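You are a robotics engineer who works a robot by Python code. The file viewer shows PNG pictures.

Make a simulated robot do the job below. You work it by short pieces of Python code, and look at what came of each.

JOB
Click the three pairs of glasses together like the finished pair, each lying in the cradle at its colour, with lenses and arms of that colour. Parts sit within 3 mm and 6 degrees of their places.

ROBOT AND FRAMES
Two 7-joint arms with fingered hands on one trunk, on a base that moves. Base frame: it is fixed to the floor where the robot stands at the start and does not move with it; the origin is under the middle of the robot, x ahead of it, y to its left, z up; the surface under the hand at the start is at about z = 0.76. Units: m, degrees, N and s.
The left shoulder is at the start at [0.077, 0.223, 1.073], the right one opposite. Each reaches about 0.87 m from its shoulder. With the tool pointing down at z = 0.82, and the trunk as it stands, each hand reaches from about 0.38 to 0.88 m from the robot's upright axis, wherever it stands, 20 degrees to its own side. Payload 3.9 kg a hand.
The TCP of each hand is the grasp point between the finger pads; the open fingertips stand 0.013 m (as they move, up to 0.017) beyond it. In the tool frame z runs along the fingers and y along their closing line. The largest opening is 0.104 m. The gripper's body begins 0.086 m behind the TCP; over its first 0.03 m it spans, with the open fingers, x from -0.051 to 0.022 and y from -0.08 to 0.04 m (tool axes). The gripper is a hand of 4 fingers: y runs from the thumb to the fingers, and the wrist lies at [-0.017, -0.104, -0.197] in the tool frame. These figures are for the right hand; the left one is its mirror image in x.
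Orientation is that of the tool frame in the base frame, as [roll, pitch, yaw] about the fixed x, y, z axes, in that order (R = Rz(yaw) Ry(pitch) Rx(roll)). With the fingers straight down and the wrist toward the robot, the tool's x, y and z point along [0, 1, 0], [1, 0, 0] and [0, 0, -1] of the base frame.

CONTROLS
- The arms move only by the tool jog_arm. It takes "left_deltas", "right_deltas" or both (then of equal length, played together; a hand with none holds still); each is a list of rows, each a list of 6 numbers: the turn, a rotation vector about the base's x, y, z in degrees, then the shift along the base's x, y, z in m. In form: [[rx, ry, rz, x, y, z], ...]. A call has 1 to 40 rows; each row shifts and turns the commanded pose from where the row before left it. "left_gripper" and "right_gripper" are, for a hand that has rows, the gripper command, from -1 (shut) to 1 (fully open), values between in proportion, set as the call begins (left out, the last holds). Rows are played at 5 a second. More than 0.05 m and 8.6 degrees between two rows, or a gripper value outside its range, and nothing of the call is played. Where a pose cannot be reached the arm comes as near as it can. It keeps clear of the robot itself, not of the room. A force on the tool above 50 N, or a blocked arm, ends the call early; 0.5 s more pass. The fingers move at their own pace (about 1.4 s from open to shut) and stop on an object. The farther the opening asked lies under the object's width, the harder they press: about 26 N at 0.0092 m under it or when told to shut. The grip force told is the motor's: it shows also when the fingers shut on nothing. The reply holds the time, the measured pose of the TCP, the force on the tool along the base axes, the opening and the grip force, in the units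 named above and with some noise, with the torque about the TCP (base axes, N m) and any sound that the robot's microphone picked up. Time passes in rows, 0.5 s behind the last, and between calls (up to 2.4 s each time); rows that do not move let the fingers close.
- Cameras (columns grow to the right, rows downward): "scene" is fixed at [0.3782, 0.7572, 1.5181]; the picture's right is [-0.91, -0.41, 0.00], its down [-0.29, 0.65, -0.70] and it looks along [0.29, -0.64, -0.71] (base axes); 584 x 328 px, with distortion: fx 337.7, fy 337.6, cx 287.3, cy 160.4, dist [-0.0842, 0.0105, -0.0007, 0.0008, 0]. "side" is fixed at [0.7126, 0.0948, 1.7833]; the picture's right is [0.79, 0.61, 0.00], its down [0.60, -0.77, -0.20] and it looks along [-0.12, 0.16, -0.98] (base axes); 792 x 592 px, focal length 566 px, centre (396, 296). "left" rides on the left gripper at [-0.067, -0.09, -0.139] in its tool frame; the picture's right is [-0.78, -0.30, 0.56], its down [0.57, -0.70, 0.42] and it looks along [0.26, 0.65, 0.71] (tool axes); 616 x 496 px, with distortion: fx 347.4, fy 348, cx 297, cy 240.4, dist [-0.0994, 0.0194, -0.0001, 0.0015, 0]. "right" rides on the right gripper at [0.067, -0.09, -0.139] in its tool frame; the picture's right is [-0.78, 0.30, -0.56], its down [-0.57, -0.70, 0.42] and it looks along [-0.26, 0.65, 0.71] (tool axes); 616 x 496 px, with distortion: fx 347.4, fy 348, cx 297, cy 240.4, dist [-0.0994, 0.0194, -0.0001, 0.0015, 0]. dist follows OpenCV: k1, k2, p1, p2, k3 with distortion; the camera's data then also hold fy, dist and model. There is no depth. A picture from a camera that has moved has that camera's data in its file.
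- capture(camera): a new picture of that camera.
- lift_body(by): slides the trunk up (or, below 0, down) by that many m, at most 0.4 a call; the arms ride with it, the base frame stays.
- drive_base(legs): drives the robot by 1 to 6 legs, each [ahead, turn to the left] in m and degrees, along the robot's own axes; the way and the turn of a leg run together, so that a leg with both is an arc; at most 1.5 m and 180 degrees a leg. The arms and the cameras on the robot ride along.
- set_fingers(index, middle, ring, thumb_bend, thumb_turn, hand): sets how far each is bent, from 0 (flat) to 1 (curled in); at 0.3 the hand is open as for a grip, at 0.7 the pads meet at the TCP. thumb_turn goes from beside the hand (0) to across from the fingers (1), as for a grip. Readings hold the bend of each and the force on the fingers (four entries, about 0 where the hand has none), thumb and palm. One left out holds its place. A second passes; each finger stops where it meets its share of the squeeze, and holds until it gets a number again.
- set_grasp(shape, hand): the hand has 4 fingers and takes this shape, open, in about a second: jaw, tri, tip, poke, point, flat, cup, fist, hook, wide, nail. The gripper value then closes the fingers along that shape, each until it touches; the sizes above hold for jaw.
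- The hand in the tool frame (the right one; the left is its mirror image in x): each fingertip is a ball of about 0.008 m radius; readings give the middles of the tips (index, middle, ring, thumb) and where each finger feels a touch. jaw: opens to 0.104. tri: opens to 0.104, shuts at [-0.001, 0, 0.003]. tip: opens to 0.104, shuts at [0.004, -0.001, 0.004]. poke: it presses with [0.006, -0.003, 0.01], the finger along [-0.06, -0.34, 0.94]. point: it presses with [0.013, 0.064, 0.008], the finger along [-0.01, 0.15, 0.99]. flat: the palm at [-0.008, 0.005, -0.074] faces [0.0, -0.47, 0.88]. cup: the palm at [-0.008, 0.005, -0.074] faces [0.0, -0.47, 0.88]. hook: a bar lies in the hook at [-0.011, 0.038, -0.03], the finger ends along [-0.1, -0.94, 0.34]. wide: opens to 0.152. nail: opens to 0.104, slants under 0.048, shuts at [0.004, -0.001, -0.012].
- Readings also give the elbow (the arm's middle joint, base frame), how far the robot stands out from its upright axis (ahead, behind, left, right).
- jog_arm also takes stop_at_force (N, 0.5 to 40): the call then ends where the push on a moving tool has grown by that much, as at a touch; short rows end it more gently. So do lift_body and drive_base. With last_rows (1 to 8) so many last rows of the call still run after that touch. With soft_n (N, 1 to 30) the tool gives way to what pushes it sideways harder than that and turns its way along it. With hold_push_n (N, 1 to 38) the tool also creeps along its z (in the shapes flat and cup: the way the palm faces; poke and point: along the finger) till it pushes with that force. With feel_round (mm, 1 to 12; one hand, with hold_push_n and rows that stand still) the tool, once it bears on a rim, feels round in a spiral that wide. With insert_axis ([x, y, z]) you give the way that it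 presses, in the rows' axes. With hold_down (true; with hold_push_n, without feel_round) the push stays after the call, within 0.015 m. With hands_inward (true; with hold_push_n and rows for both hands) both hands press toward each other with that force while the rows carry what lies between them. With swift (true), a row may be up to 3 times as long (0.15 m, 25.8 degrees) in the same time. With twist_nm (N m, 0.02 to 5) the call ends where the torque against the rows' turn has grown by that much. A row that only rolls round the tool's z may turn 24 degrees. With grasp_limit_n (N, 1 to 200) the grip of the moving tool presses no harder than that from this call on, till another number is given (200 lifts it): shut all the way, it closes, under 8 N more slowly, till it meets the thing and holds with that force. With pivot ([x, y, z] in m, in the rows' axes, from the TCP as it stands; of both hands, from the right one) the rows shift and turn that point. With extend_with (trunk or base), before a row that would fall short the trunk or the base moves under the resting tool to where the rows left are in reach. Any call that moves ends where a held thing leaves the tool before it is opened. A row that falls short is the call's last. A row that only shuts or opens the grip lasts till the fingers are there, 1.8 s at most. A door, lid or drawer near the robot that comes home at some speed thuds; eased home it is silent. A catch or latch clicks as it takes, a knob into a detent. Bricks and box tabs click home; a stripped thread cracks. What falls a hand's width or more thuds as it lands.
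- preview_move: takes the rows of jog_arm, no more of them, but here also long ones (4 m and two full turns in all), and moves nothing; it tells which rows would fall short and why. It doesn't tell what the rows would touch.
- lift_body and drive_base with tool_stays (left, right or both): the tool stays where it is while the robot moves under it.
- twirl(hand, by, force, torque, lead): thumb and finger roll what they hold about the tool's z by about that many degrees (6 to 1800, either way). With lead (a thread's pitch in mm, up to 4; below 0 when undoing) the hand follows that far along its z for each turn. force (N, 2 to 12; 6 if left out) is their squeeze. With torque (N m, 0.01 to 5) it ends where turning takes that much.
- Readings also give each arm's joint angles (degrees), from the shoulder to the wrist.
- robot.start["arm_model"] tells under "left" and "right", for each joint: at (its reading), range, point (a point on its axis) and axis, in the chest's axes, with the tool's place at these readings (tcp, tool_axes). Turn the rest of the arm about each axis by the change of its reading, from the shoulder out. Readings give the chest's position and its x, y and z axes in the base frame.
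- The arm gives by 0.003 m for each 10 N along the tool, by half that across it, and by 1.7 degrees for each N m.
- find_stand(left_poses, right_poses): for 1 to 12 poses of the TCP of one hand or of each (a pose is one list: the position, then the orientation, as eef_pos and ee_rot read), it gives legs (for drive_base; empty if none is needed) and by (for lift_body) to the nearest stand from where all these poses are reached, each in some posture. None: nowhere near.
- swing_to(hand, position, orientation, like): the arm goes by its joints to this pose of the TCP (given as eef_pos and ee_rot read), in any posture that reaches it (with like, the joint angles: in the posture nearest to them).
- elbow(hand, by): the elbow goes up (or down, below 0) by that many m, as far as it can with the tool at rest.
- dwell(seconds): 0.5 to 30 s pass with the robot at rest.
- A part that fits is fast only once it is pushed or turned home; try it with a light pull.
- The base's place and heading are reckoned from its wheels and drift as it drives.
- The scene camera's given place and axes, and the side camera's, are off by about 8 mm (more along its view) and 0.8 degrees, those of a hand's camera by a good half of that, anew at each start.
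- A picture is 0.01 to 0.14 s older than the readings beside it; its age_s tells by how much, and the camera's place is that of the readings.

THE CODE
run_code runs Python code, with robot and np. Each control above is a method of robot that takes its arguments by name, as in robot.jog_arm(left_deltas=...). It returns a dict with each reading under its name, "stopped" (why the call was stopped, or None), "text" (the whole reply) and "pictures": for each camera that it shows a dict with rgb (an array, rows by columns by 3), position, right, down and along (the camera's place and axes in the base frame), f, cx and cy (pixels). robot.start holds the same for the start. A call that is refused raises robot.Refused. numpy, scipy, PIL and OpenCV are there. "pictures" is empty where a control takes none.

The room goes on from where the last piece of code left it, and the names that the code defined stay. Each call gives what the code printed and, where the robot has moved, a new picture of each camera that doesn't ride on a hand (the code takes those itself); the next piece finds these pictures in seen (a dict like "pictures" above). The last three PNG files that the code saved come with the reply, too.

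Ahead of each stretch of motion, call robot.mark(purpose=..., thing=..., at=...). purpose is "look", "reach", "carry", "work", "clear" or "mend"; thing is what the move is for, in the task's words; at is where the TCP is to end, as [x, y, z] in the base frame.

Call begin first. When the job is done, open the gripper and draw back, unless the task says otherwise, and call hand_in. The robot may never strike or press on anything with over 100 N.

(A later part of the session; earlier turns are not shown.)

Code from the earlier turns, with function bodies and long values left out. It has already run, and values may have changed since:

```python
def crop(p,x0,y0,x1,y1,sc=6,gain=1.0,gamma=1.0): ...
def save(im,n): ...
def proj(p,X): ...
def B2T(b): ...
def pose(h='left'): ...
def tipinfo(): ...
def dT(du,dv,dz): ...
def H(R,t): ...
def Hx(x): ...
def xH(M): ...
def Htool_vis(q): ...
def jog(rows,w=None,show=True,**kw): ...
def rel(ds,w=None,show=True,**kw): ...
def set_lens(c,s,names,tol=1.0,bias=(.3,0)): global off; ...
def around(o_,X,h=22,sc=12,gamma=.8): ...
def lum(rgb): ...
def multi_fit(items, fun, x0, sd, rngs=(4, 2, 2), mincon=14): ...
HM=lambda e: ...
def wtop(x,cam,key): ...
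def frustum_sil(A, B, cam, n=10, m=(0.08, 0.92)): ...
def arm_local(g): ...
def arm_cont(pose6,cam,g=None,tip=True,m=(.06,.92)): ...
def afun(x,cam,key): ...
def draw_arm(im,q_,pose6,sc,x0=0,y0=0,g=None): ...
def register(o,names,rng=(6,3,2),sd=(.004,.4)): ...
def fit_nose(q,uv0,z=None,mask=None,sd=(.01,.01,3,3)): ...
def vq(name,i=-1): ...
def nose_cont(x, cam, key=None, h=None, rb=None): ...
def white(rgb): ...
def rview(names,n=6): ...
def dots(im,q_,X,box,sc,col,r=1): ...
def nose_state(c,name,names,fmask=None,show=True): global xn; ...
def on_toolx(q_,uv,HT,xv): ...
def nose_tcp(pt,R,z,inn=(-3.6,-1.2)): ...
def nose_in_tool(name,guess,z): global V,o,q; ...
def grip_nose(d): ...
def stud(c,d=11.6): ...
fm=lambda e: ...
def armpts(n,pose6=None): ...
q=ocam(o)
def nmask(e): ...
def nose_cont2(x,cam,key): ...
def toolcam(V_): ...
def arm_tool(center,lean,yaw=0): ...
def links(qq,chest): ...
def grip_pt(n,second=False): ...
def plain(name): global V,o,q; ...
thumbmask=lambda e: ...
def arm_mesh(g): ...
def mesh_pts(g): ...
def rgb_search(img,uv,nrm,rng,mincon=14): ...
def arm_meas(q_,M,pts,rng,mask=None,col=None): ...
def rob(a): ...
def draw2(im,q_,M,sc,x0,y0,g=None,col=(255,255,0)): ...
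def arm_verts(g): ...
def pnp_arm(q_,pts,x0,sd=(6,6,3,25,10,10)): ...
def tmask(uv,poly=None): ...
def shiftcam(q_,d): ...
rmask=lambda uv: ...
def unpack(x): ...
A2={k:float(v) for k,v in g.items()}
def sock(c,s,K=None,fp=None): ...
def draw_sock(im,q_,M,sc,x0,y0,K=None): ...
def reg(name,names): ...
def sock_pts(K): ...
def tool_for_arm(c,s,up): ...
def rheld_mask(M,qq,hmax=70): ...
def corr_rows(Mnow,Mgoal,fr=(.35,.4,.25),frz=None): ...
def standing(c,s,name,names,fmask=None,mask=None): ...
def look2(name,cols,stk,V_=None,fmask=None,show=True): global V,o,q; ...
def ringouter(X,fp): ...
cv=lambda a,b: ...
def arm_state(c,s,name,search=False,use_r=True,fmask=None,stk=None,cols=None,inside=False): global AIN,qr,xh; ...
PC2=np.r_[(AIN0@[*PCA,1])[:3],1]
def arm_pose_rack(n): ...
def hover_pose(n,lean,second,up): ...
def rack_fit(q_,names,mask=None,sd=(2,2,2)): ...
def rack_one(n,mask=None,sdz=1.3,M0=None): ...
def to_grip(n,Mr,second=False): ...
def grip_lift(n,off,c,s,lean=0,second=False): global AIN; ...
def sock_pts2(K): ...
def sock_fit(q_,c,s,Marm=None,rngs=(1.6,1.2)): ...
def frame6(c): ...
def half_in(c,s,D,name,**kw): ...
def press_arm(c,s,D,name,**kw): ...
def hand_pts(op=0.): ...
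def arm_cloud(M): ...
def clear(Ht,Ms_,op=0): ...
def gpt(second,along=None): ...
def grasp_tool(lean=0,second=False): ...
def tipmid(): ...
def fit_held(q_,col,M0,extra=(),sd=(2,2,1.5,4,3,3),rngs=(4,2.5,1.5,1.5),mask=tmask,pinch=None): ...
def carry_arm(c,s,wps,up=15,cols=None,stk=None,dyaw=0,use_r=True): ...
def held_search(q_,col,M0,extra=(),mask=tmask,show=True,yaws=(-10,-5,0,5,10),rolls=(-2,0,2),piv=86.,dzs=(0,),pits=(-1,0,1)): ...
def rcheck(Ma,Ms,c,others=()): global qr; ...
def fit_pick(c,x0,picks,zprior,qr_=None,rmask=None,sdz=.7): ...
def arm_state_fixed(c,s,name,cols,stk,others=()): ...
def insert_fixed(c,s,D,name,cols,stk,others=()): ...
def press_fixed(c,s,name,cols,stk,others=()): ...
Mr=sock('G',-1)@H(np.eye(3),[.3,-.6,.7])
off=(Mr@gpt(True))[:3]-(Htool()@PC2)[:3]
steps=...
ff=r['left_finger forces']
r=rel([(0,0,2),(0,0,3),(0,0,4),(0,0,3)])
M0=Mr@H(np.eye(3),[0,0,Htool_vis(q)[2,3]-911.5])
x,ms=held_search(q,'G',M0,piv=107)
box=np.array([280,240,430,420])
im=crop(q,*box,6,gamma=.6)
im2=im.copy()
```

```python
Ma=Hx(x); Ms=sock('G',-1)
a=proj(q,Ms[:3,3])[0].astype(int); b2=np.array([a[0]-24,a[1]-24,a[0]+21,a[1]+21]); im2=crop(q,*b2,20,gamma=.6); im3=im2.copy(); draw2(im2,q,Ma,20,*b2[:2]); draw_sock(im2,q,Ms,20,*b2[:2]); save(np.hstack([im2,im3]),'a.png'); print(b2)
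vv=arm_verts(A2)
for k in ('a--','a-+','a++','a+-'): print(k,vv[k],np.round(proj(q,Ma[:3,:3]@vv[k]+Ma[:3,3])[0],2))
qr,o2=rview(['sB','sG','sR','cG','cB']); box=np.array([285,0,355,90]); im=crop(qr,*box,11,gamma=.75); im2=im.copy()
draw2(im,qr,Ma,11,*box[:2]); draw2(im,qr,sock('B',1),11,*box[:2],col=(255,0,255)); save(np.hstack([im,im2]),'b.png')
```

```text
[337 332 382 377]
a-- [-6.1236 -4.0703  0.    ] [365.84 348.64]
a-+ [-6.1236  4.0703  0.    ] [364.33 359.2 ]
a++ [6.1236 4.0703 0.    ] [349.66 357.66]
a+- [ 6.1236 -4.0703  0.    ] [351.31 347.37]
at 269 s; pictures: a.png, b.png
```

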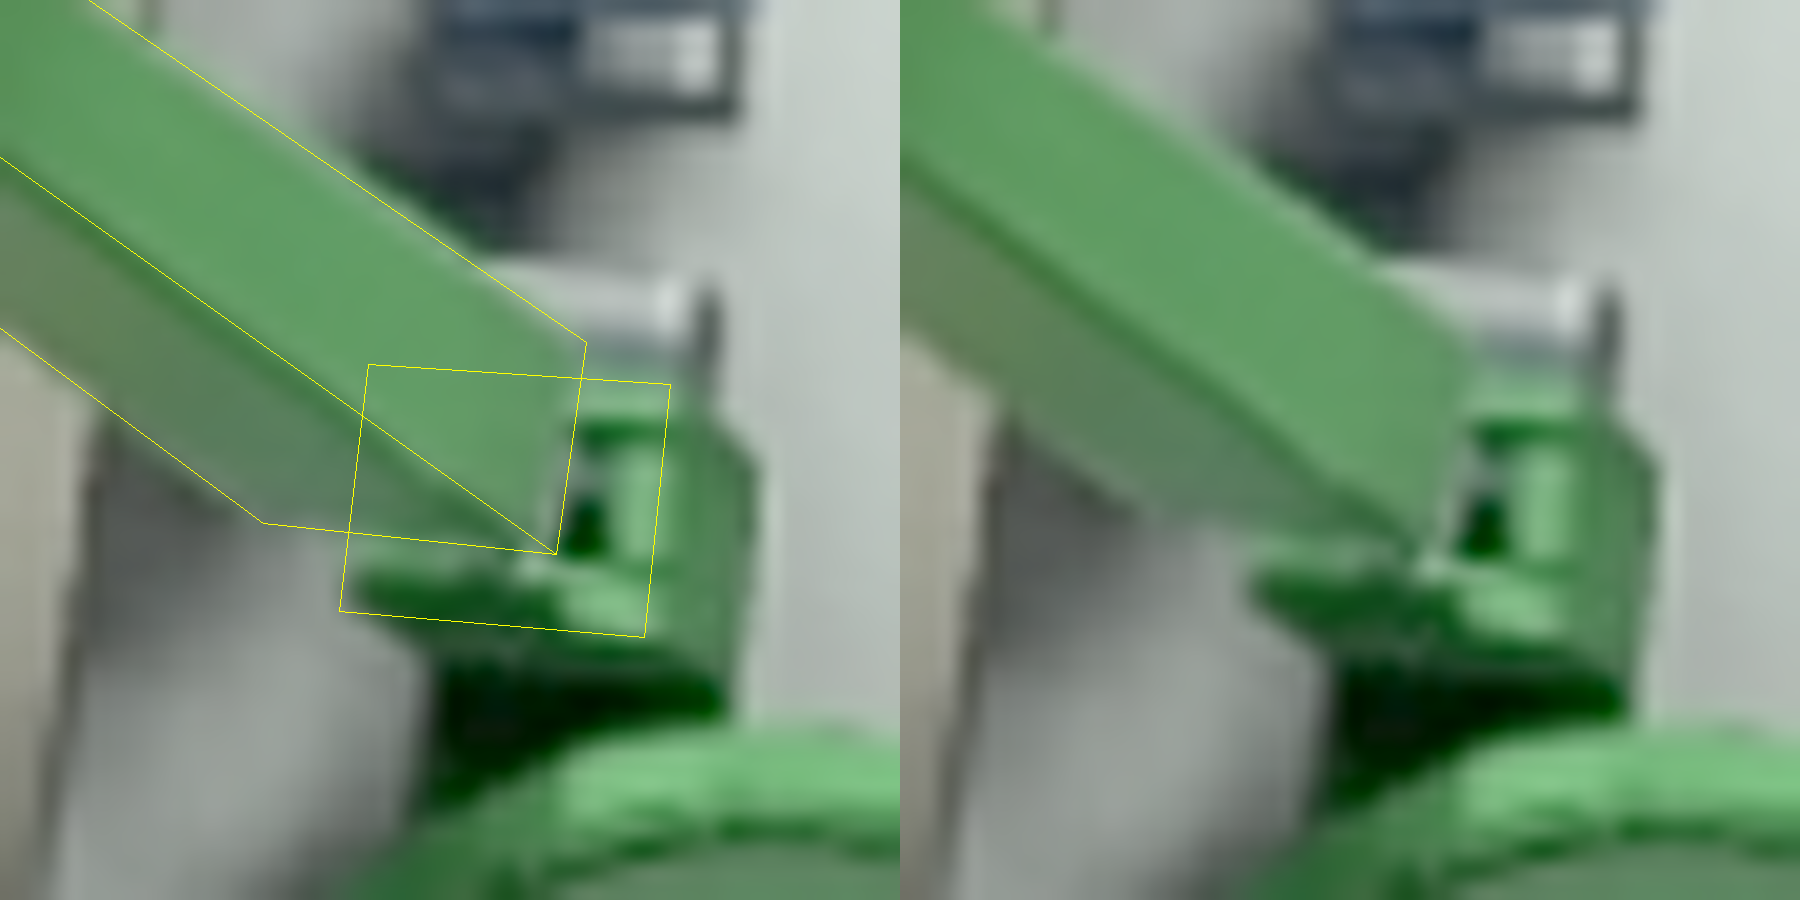

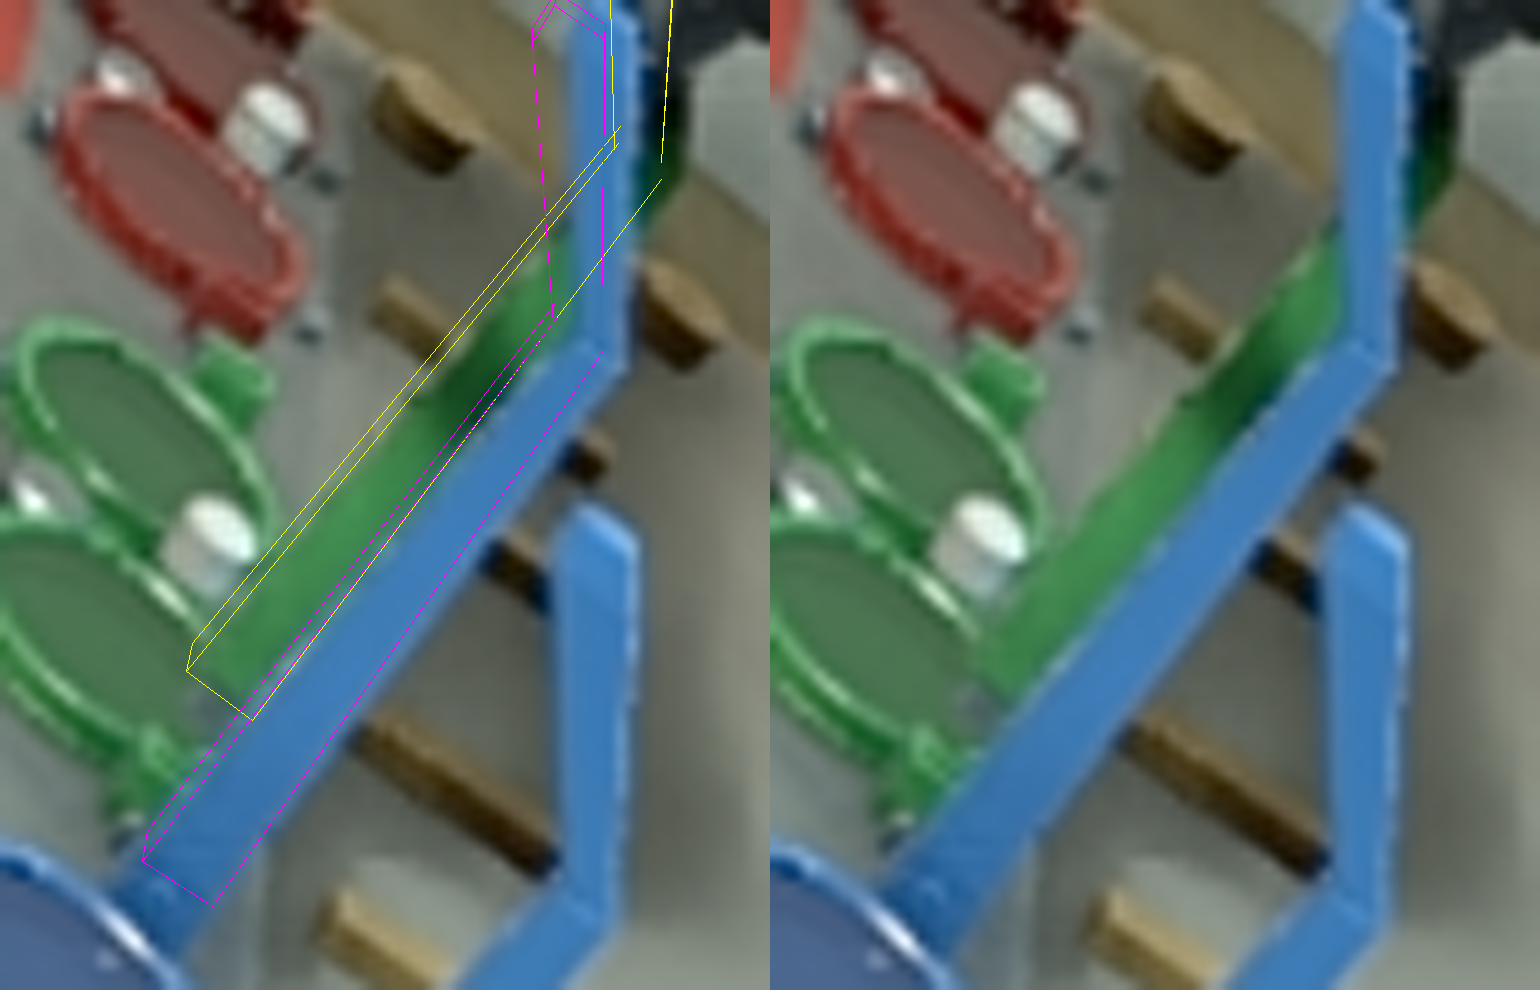

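```python
x=fit_pick('G',x,{'a--':(364.7,348.7),'a-+':(363.05,359.2),'a++':(349.0,357.5)},812.0)
Ma=Hx(x); AIN=np.linalg.inv(Htool_vis(q))@Ma
dl,n=sock_fit(q,'G',-1,Ma); print(dl,n)
D=np.linalg.inv(Ms)@Ma; print(np.round(xH(D),2),'peg tip',np.round((D@[0,0,-8,1])[:3],2))
box=np.array([265,235,445,415]); im=crop(q,*box,5,gamma=.75); draw2(im,q,Ma,5,*box[:2]); draw_sock(im,q,Ms,5,*box[:2])
im2=crop(q,*b2,20,gamma=.6); draw2(im2,q,Ma,20,*b2[:2]); draw_sock(im2,q,Ms,20,*b2[:2]); save(np.hstack([im,im2]),'a.png')
print(A2)
```

```text
picked fit [-79.36 -65.46 811.58  -3.27   1.79   1.12] [40] pinch [-14.4   0.8 110.9]
[-0.2811 -0.1425] 18
[-1.05  0.56 13.88 -2.84  1.79  1.12] peg tip [-1.29  0.73  5.89]
{'a0': 12.247274009962666, 'b0': 8.140695937665079, 'a1': 7.488835933330243, 'b1': 5.249681012848917, 'L': 94.99994772686135, 'bt': 4.619221183261912, 'x0': 2.38228036273182, 'z0': 1.4999805605446324, 'x1': -19.336321290159198, 'z1': 30.20315181274759, 'x2': -26.724967595456928, 'z2': 29.85208348831645, 'x3': -26.35281899949038, 'z3': 24.80680606861727, 'x4': -3.4945939701856066, 'z4': -1.0000064965904594}
at 269 s; pictures: a.png
```

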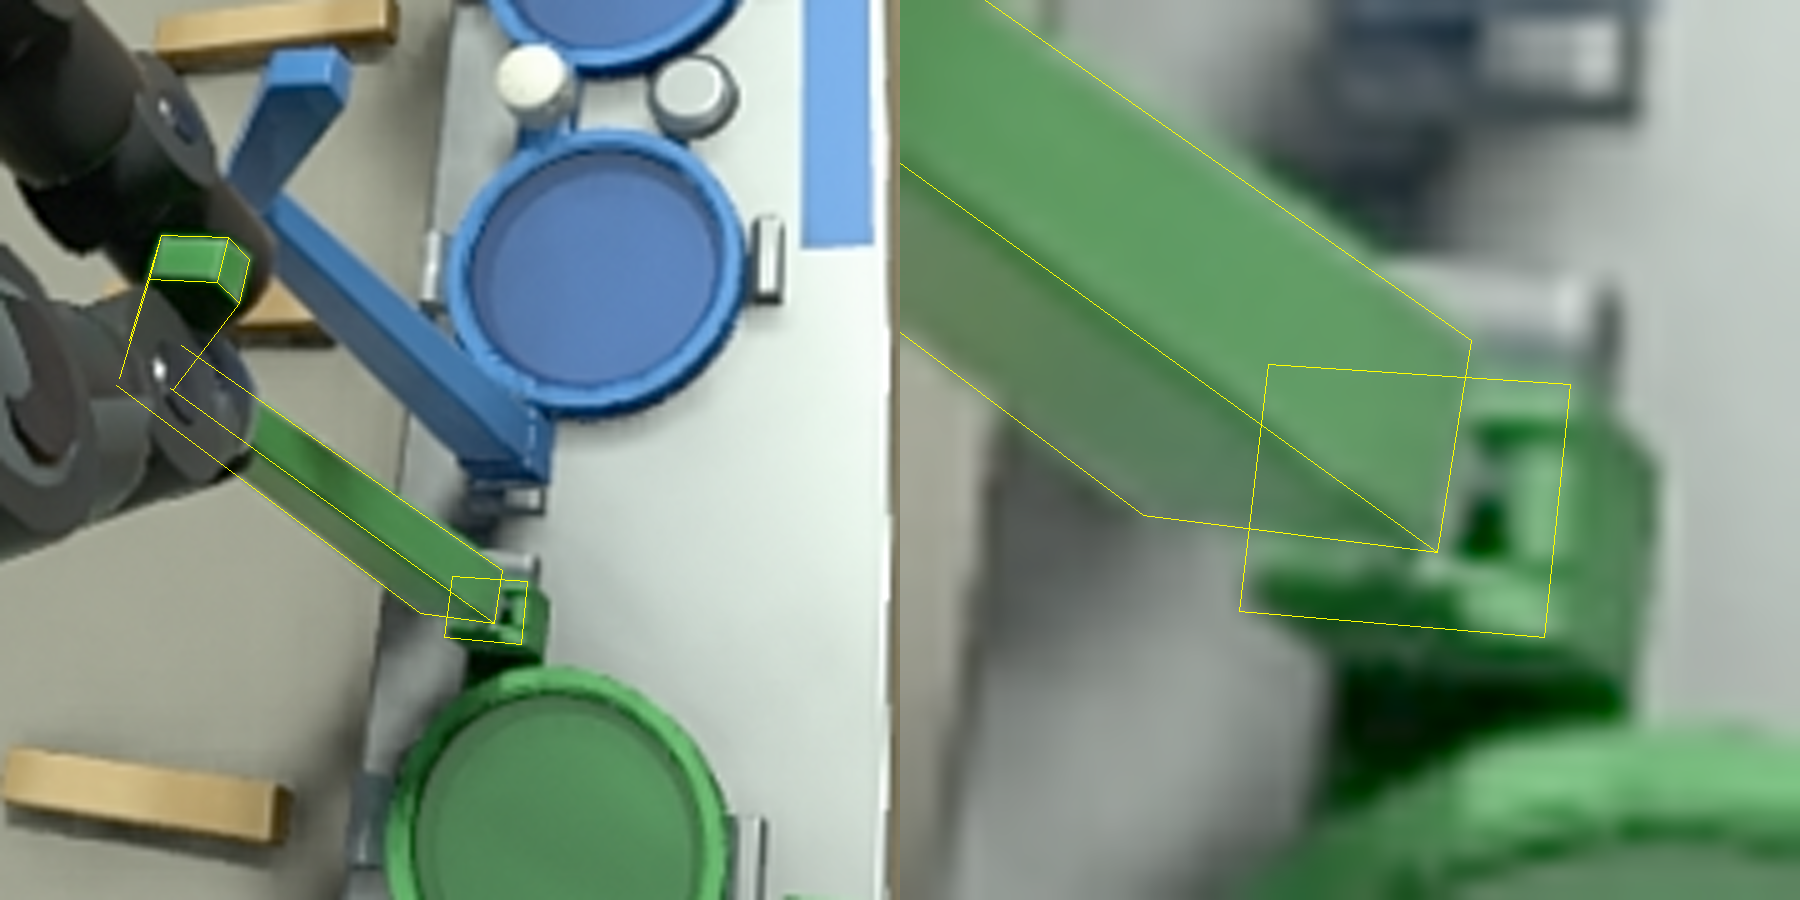

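```python
Ms=H(np.eye(3),[*(dl*.9),0])@sock('G',-1)
rows,d=corr_rows(Ma,Ms@Hx([0,0,10.3,-.5,0,0]))
robot.mark(purpose='mend',thing='green arm',at=(pose()[0]+dT(*d)).tolist())
r=jog(rows); tipinfo()
Ma,Ms=arm_state_fixed('G',-1,'reG1',['G','B'],['sG','sB'],[sock('B',1)])
```

```text
corr [-2.73  1.25 -3.91] [-1.18 -1.74  2.36]
t 269.8 stop  | tray [-88.8 -64.1 920.4] F [-0.2, 0.7, -0.3] w 0.0 grip 10.1 []
  tips I [-91.5 -73.4 917.8] T [-93.8 -58.1 917. ] mid [-92.6 -65.8 917.4] yaw -81.4 dist 15.5 tool [-0.0071, 0.0061, 0.0037] [-0.0006, -0.0079, 0.003] ff [10.9, 0.0, 0.0, 0.0, 11.0, 0.1]
reG1 TCP shift [-0.91 -0.25  1.53] rot [ 0.11 -0.11  0.05] frames [ -89.38    0.51   -0.43  -88.24 -163.12   -0.54] sd [0.16 0.2  0.2  0.16 0.21 0.19] {'sG': 16, 'sB': 24} [36, 53] 0.28
socket shift [-0.37 -0.08] 18
ARM in socket frame [ 0.45 -1.1  10.59 -0.2  -0.02 -0.27] peg tip [ 0.45 -1.14  2.59]
at 270 s; pictures: scene, side, a.png, b.png
```

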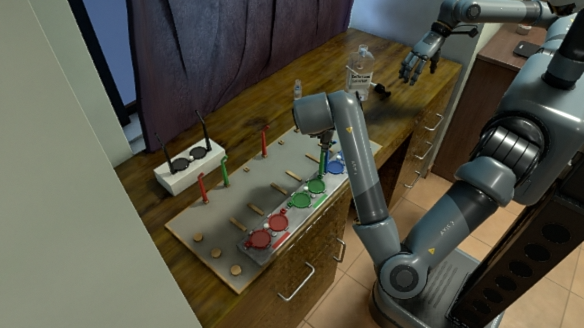

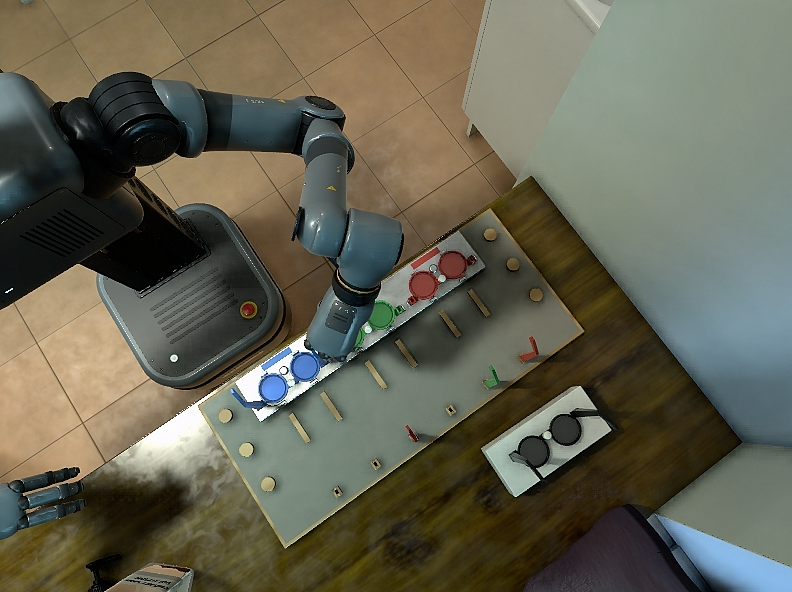

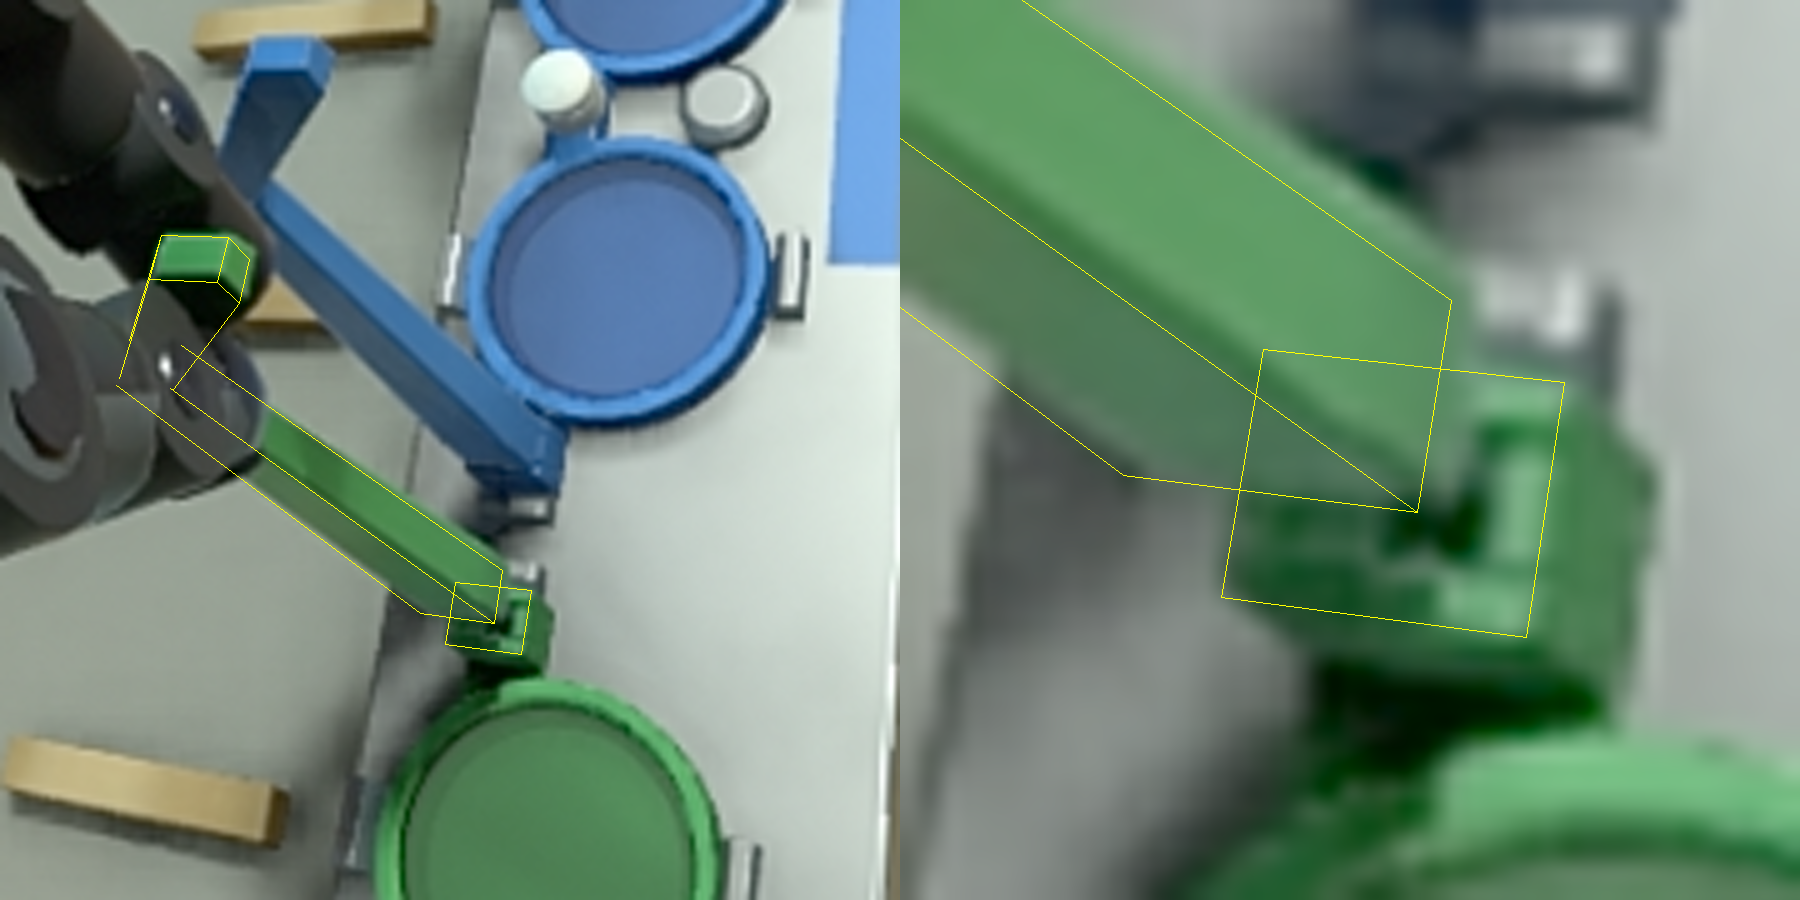

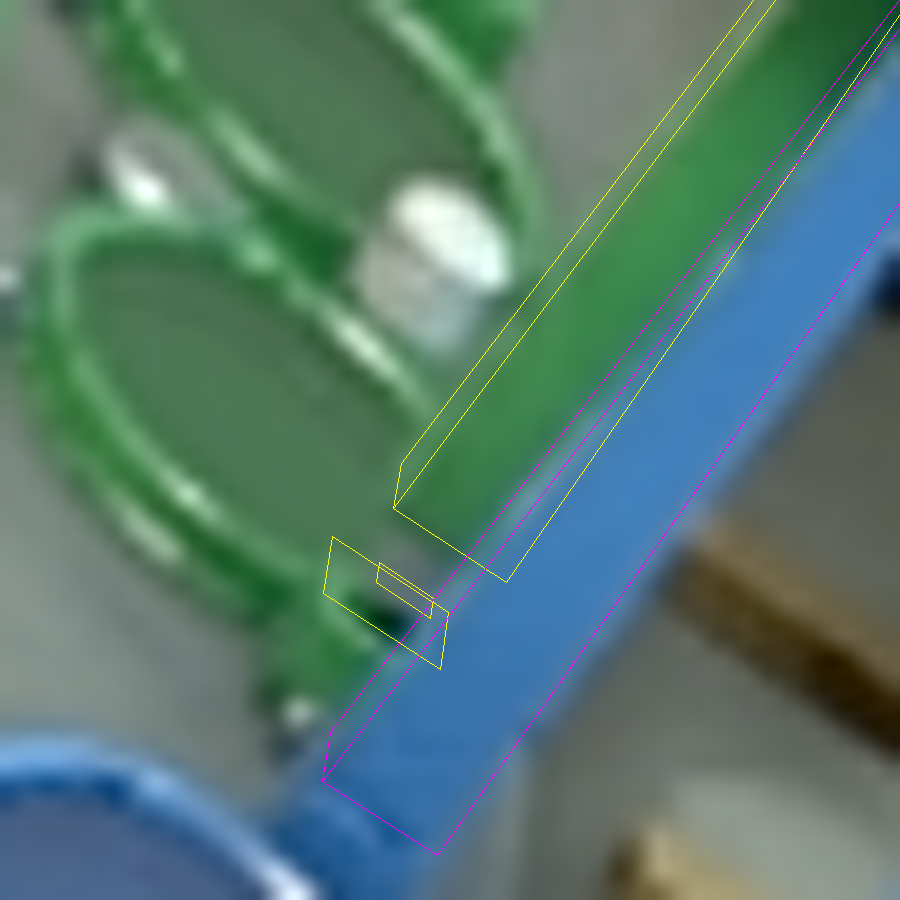

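```python
def zoomsock(Ma,Ms,fn='a.png',sc=20):
    a=proj(q,Ms[:3,3])[0].astype(int); b2=np.array([a[0]-24,a[1]-24,a[0]+21,a[1]+21]); im2=crop(q,*b2,sc,gamma=.6); im3=im2.copy(); draw2(im2,q,Ma,sc,*b2[:2]); draw_sock(im2,q,Ms,sc,*b2[:2]); save(np.hstack([im2,im3]),fn); return b2
def zoomtop(Ma,fn='b.png'):
    box=np.array([280,265,340,325]); im=crop(q,*box,14,gamma=.6); im2=im.copy(); draw2(im,q,Ma,14,*box[:2]); save(np.hstack([im,im2]),fn)
def px(b2,X,Y,sc=20): return (b2[0]+X/sc-.5,b2[1]+Y/sc-.5)
Ma0=Ma.copy()
x,ms=held_search(q,'G',Ma0,piv=107,yaws=(0,4,8,12))
print(np.round(xH(np.linalg.inv(Ms)@Hx(x)),2))
b2=zoomsock(Hx(x),Ms); zoomtop(Hx(x)); print(b2)
```

```text
scores [53.0, 51.4, 51.2, 51.0] yaw/pitch [[3.0, 0.6], [3.0, 0.5], [2.8, 0.5], [2.8, 0.5]]
held [-79.01 -67.92 806.84   2.91   0.56  -0.75] sd [0.3  0.17 0.58 0.52 0.11 0.12] [50] 0.24 pinch [-15.5   1.2 111.9]
[-0.38 -1.81  9.14  3.34  0.56 -0.75]
[338 334 383 379]
at 270 s; pictures: a.png, b.png
```

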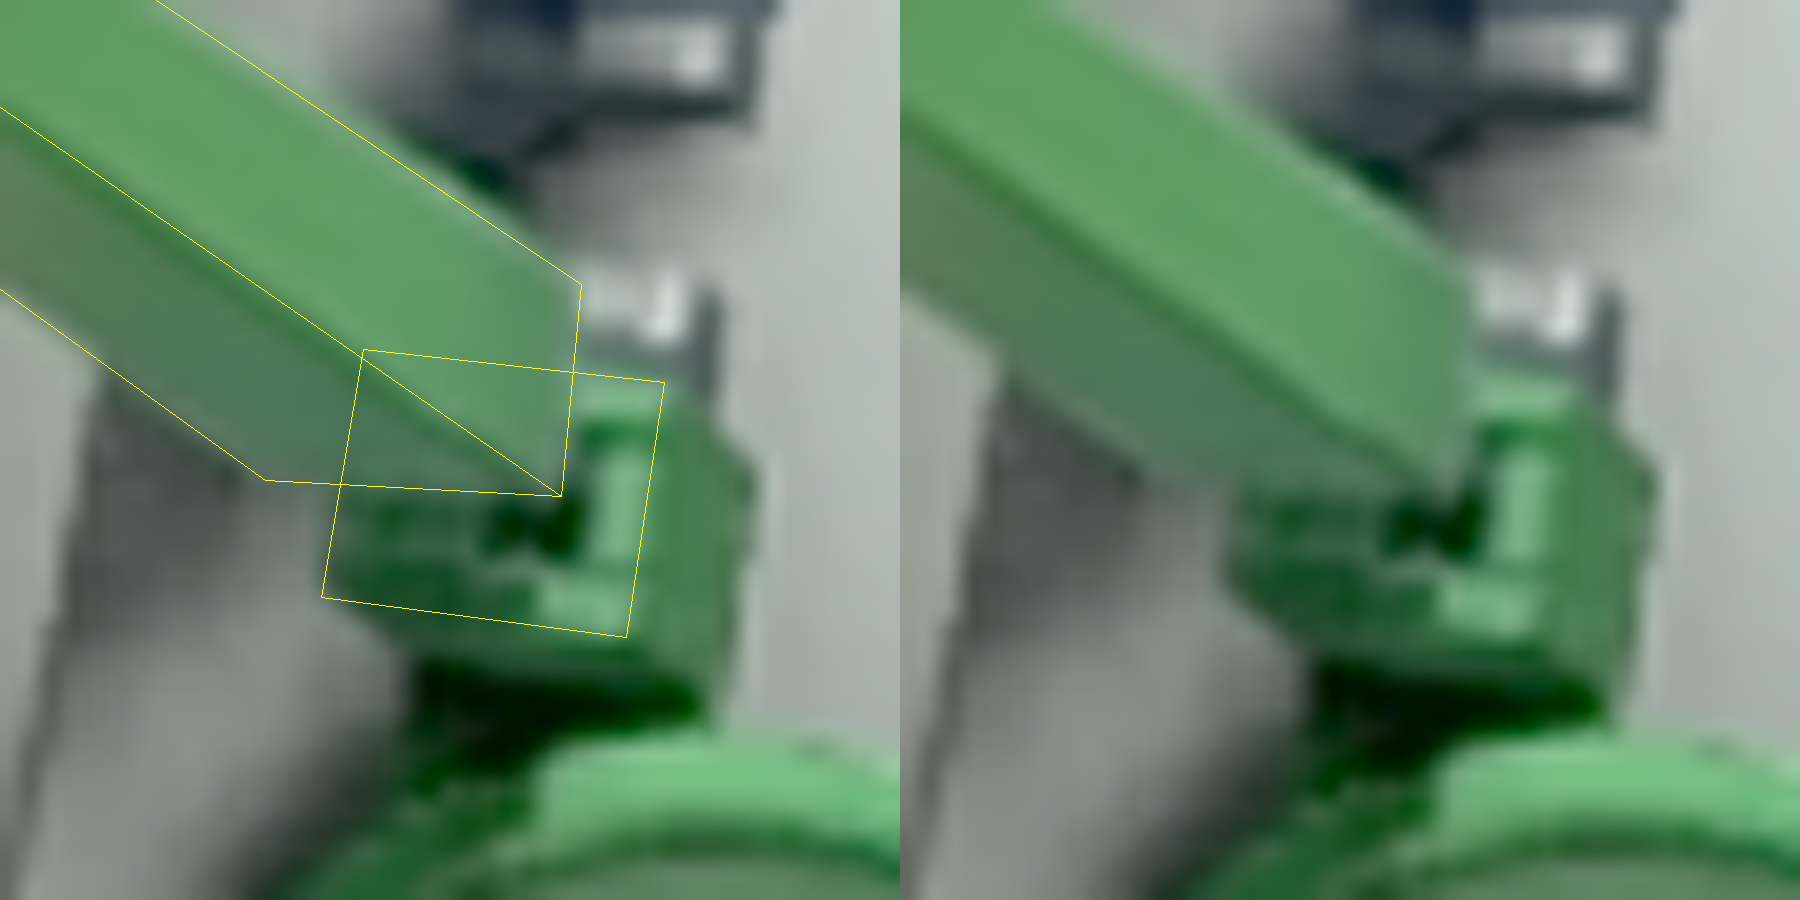

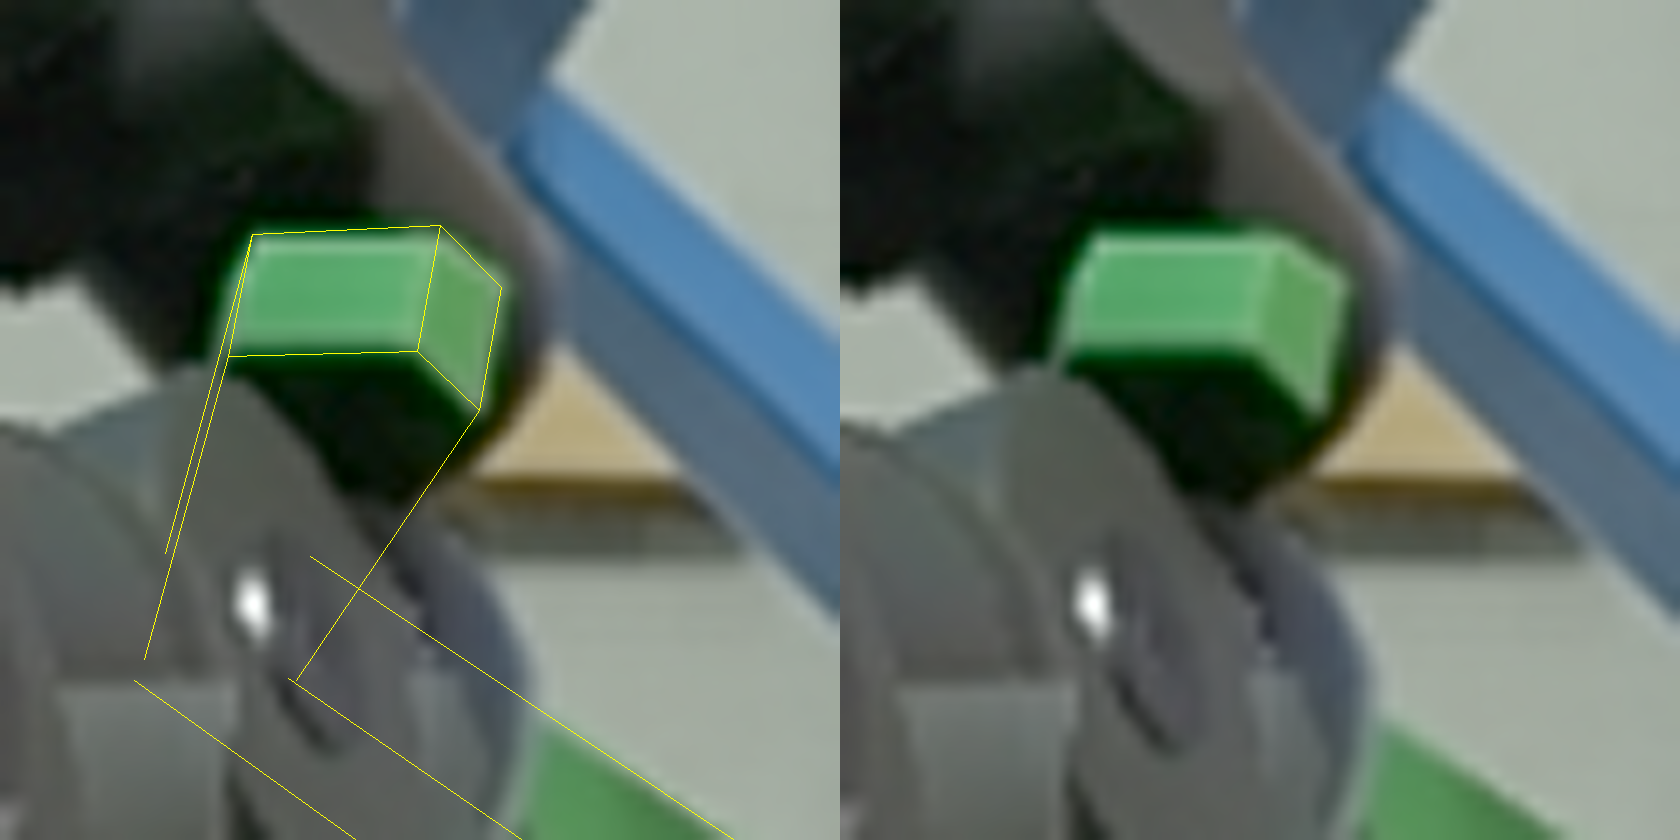

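```python
x=fit_pick('G',x,{'a--':px(b2,578,285),'a-+':px(b2,553,497),'a++':px(b2,265,482)},808.2)
Ma=Hx(x); AIN=np.linalg.inv(Htool_vis(q))@Ma; D=np.linalg.inv(Ms)@Ma; print(np.round(xH(D),2),np.round((D@[0,0,-8,1])[:3],2))
rows,d=corr_rows(Ma,Ms@Hx([0,0,9.3,0,0,0]),fr=(.5,.5))
robot.mark(purpose='mend',thing='green arm',at=(pose()[0]+dT(*d)).tolist())
r=jog(rows); tipinfo()
Ma,Ms=arm_state_fixed('G',-1,'reG2',['G','B'],['sG','sB'],[sock('B',1)])
```

```text
picked fit [-79.34 -67.71 807.94   2.52   0.4   -0.8 ] [39] pinch [-14.9   0.8 110.9]
[-0.72 -1.61 10.24  2.95  0.4  -0.8 ] [-0.77 -1.72  2.24]
corr [ 0.11  0.54 -0.97] [ 0.81 -0.39 -2.95]
t 270.5 stop  | tray [-88.8 -63.8 920.7] F [0.1, 0.2, 0.6] w 0.0 grip 10.0 []
  tips I [-91.9 -72.9 917.9] T [-93.4 -57.5 917.4] mid [-92.7 -65.2 917.6] yaw -84.6 dist 15.5 tool [-0.0071, 0.0061, 0.0037] [-0.0006, -0.0079, 0.003] ff [11.0, 0.0, 0.0, 0.1, 11.0, 0.0]
reG2 TCP shift [-1.24 -0.61  0.64] rot [ 0.12 -0.14 -0.09] frames [ -89.4     0.59   -0.43  -88.36 -162.96   -0.65] sd [0.16 0.2  0.19 0.16 0.22 0.19] {'sG': 17, 'sB': 24} [36, 51] 0.32
socket shift [-0.31 -0.2 ] 16
ARM in socket frame [-0.61 -0.07  9.67 -0.11  0.07  0.26] peg tip [-0.62 -0.04  1.67]
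at 271 s; pictures: scene, side, a.png, b.png
```

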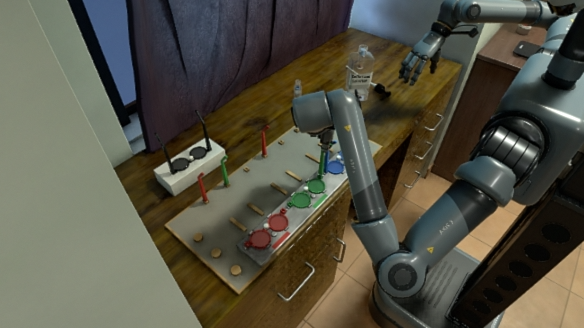

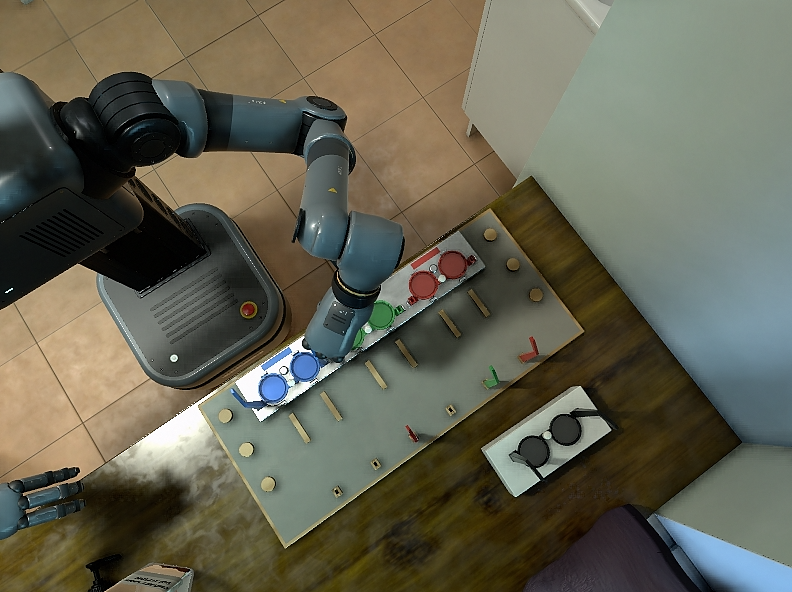

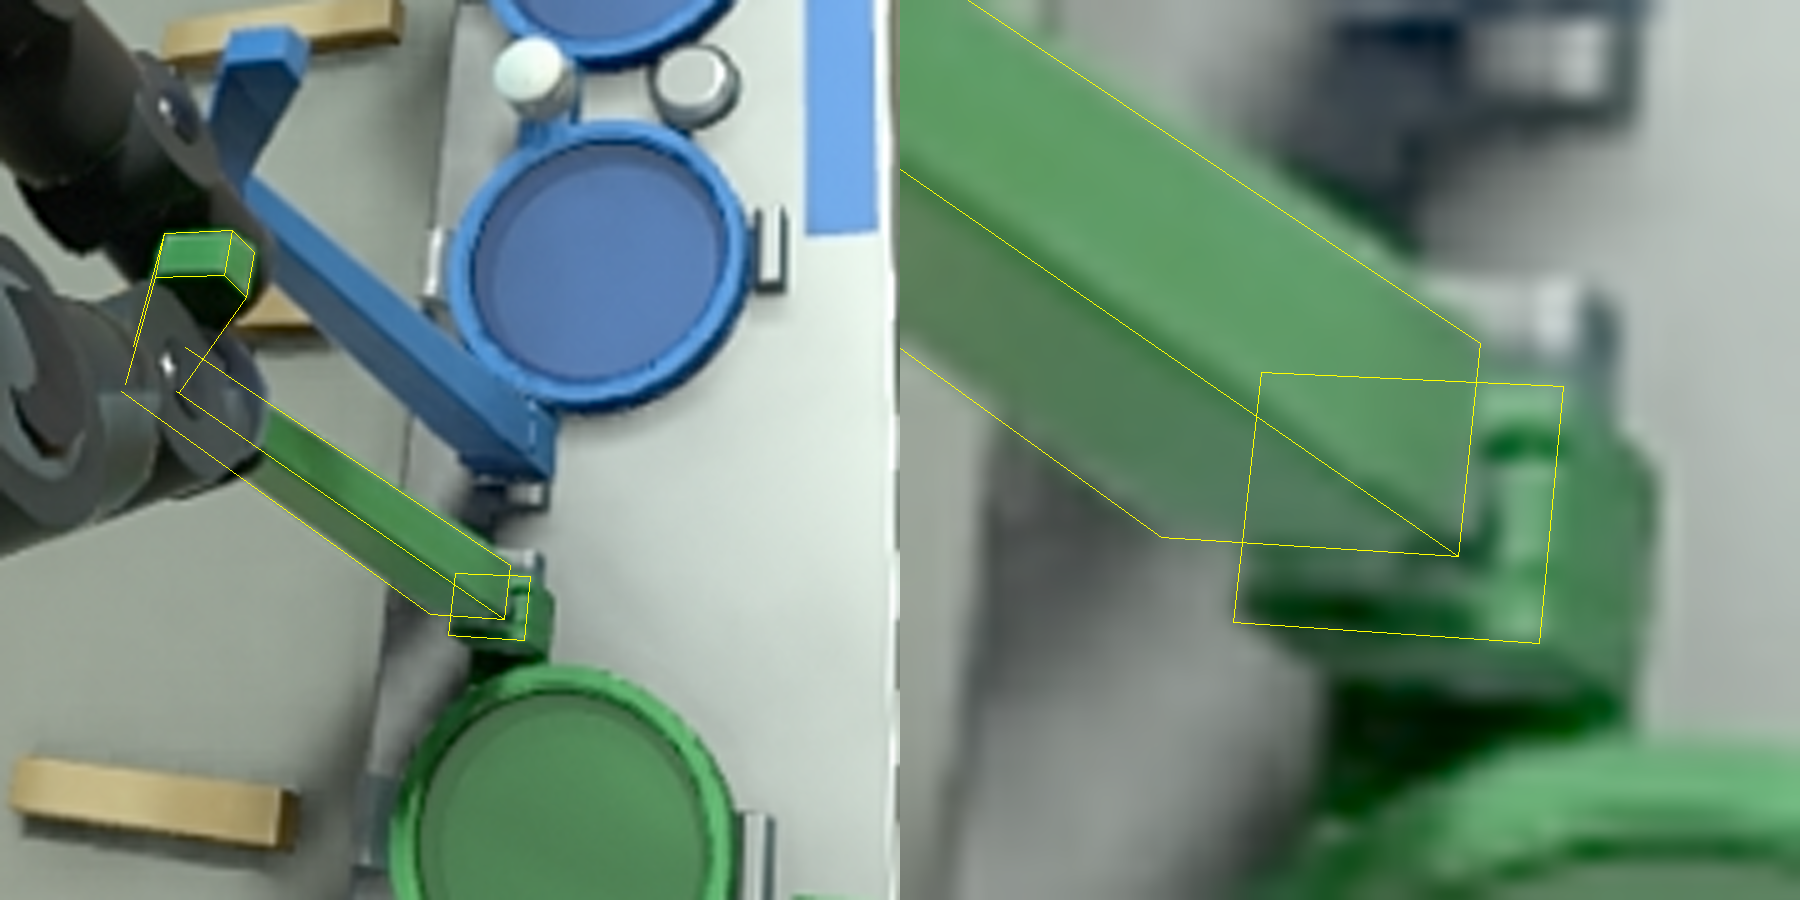

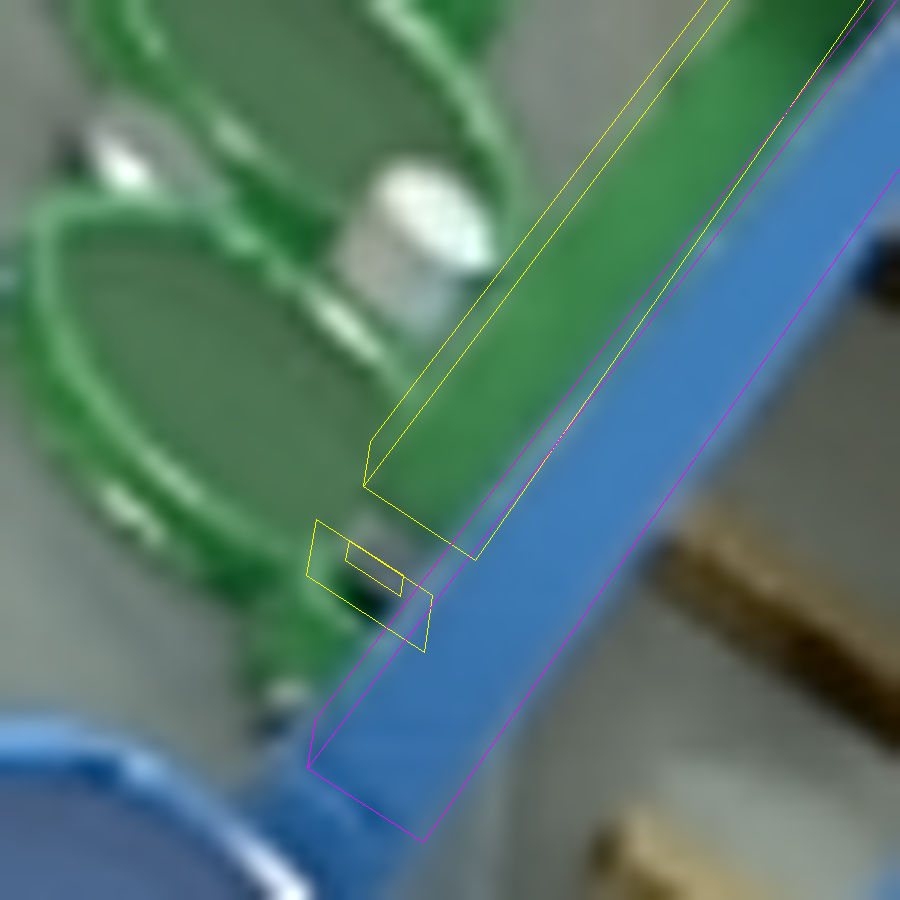

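```python
r,D,same=insert_fixed('G',-1,np.linalg.inv(Ms)@Ma,'reG3',['G','B'],['sG','sB'],[sock('B',1)])
print(same,r['stopped'])
if same and not r['stopped']:
    r=press_fixed('G',-1,'reG4',['G','B'],['sG','sB'],[sock('B',1)])
```

```text
t 271.6 stop  | tray [-88.6 -65.2 912.8] F [0.6, -0.5, 0.4] w 0.0 grip 9.8 []
  tips I [-91.8 -74.3 910. ] T [-93.3 -58.9 909.4] mid [-92.5 -66.6 909.7] yaw -84.6 dist 15.5 tool [-0.0071, 0.0061, 0.0037] [-0.0006, -0.0079, 0.003] ff [11.0, 0.0, 0.0, 0.0, 11.0, 0.1]
reG3 TCP shift [-1.32  0.57  1.38] rot [ 0.08 -0.11  0.03] frames [ -89.38    0.42   -0.3   -88.17 -163.18   -0.54] sd [0.16 0.2  0.19 0.16 0.21 0.19] {'sG': 17, 'sB': 24} [35, 53] 0.29
socket shift [-0.44 -0.08] 12
ARM in socket frame [-0.36 -0.43  2.53 -0.3  -0.05  0.18] peg tip [-0.35 -0.4  -5.47]
True None
t 273.5 stop stopped in row 7 (left hand): the force on the tool changed by as much | tray [-90.3 -63.9 910.1] F [0.1, -1.8, 1.9] w 0.0 grip 9.9 ['heard: snap']
  tips I [-93.2 -73.5 905.5] T [-94.9 -57.7 906.7] mid [-94.1 -65.6 906.1] yaw -84.0 dist 16.0 tool [-0.007, 0.0065, 0.0055] [-0.0006, -0.0079, 0.003] ff [11.9, 0.0, 0.1, 0.1, 11.0, 0.1]
reG4 TCP shift [-0.31  0.37  0.92] rot [ 0.12 -0.13  0.1 ] frames [ -89.32    0.5    -0.31  -88.33 -162.97   -0.74] sd [0.16 0.2  0.19 0.16 0.23 0.19] {'sG': 17, 'sB': 24} [36, 49] 0.28
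socket shift [-0.27 -0.13] 10
ARM in socket frame [-1.1   0.58 -0.62 -0.34 -0.11  0.18] peg tip [-1.08  0.61 -8.62]
at 274 s; pictures: scene, side, a.png, b.png
```

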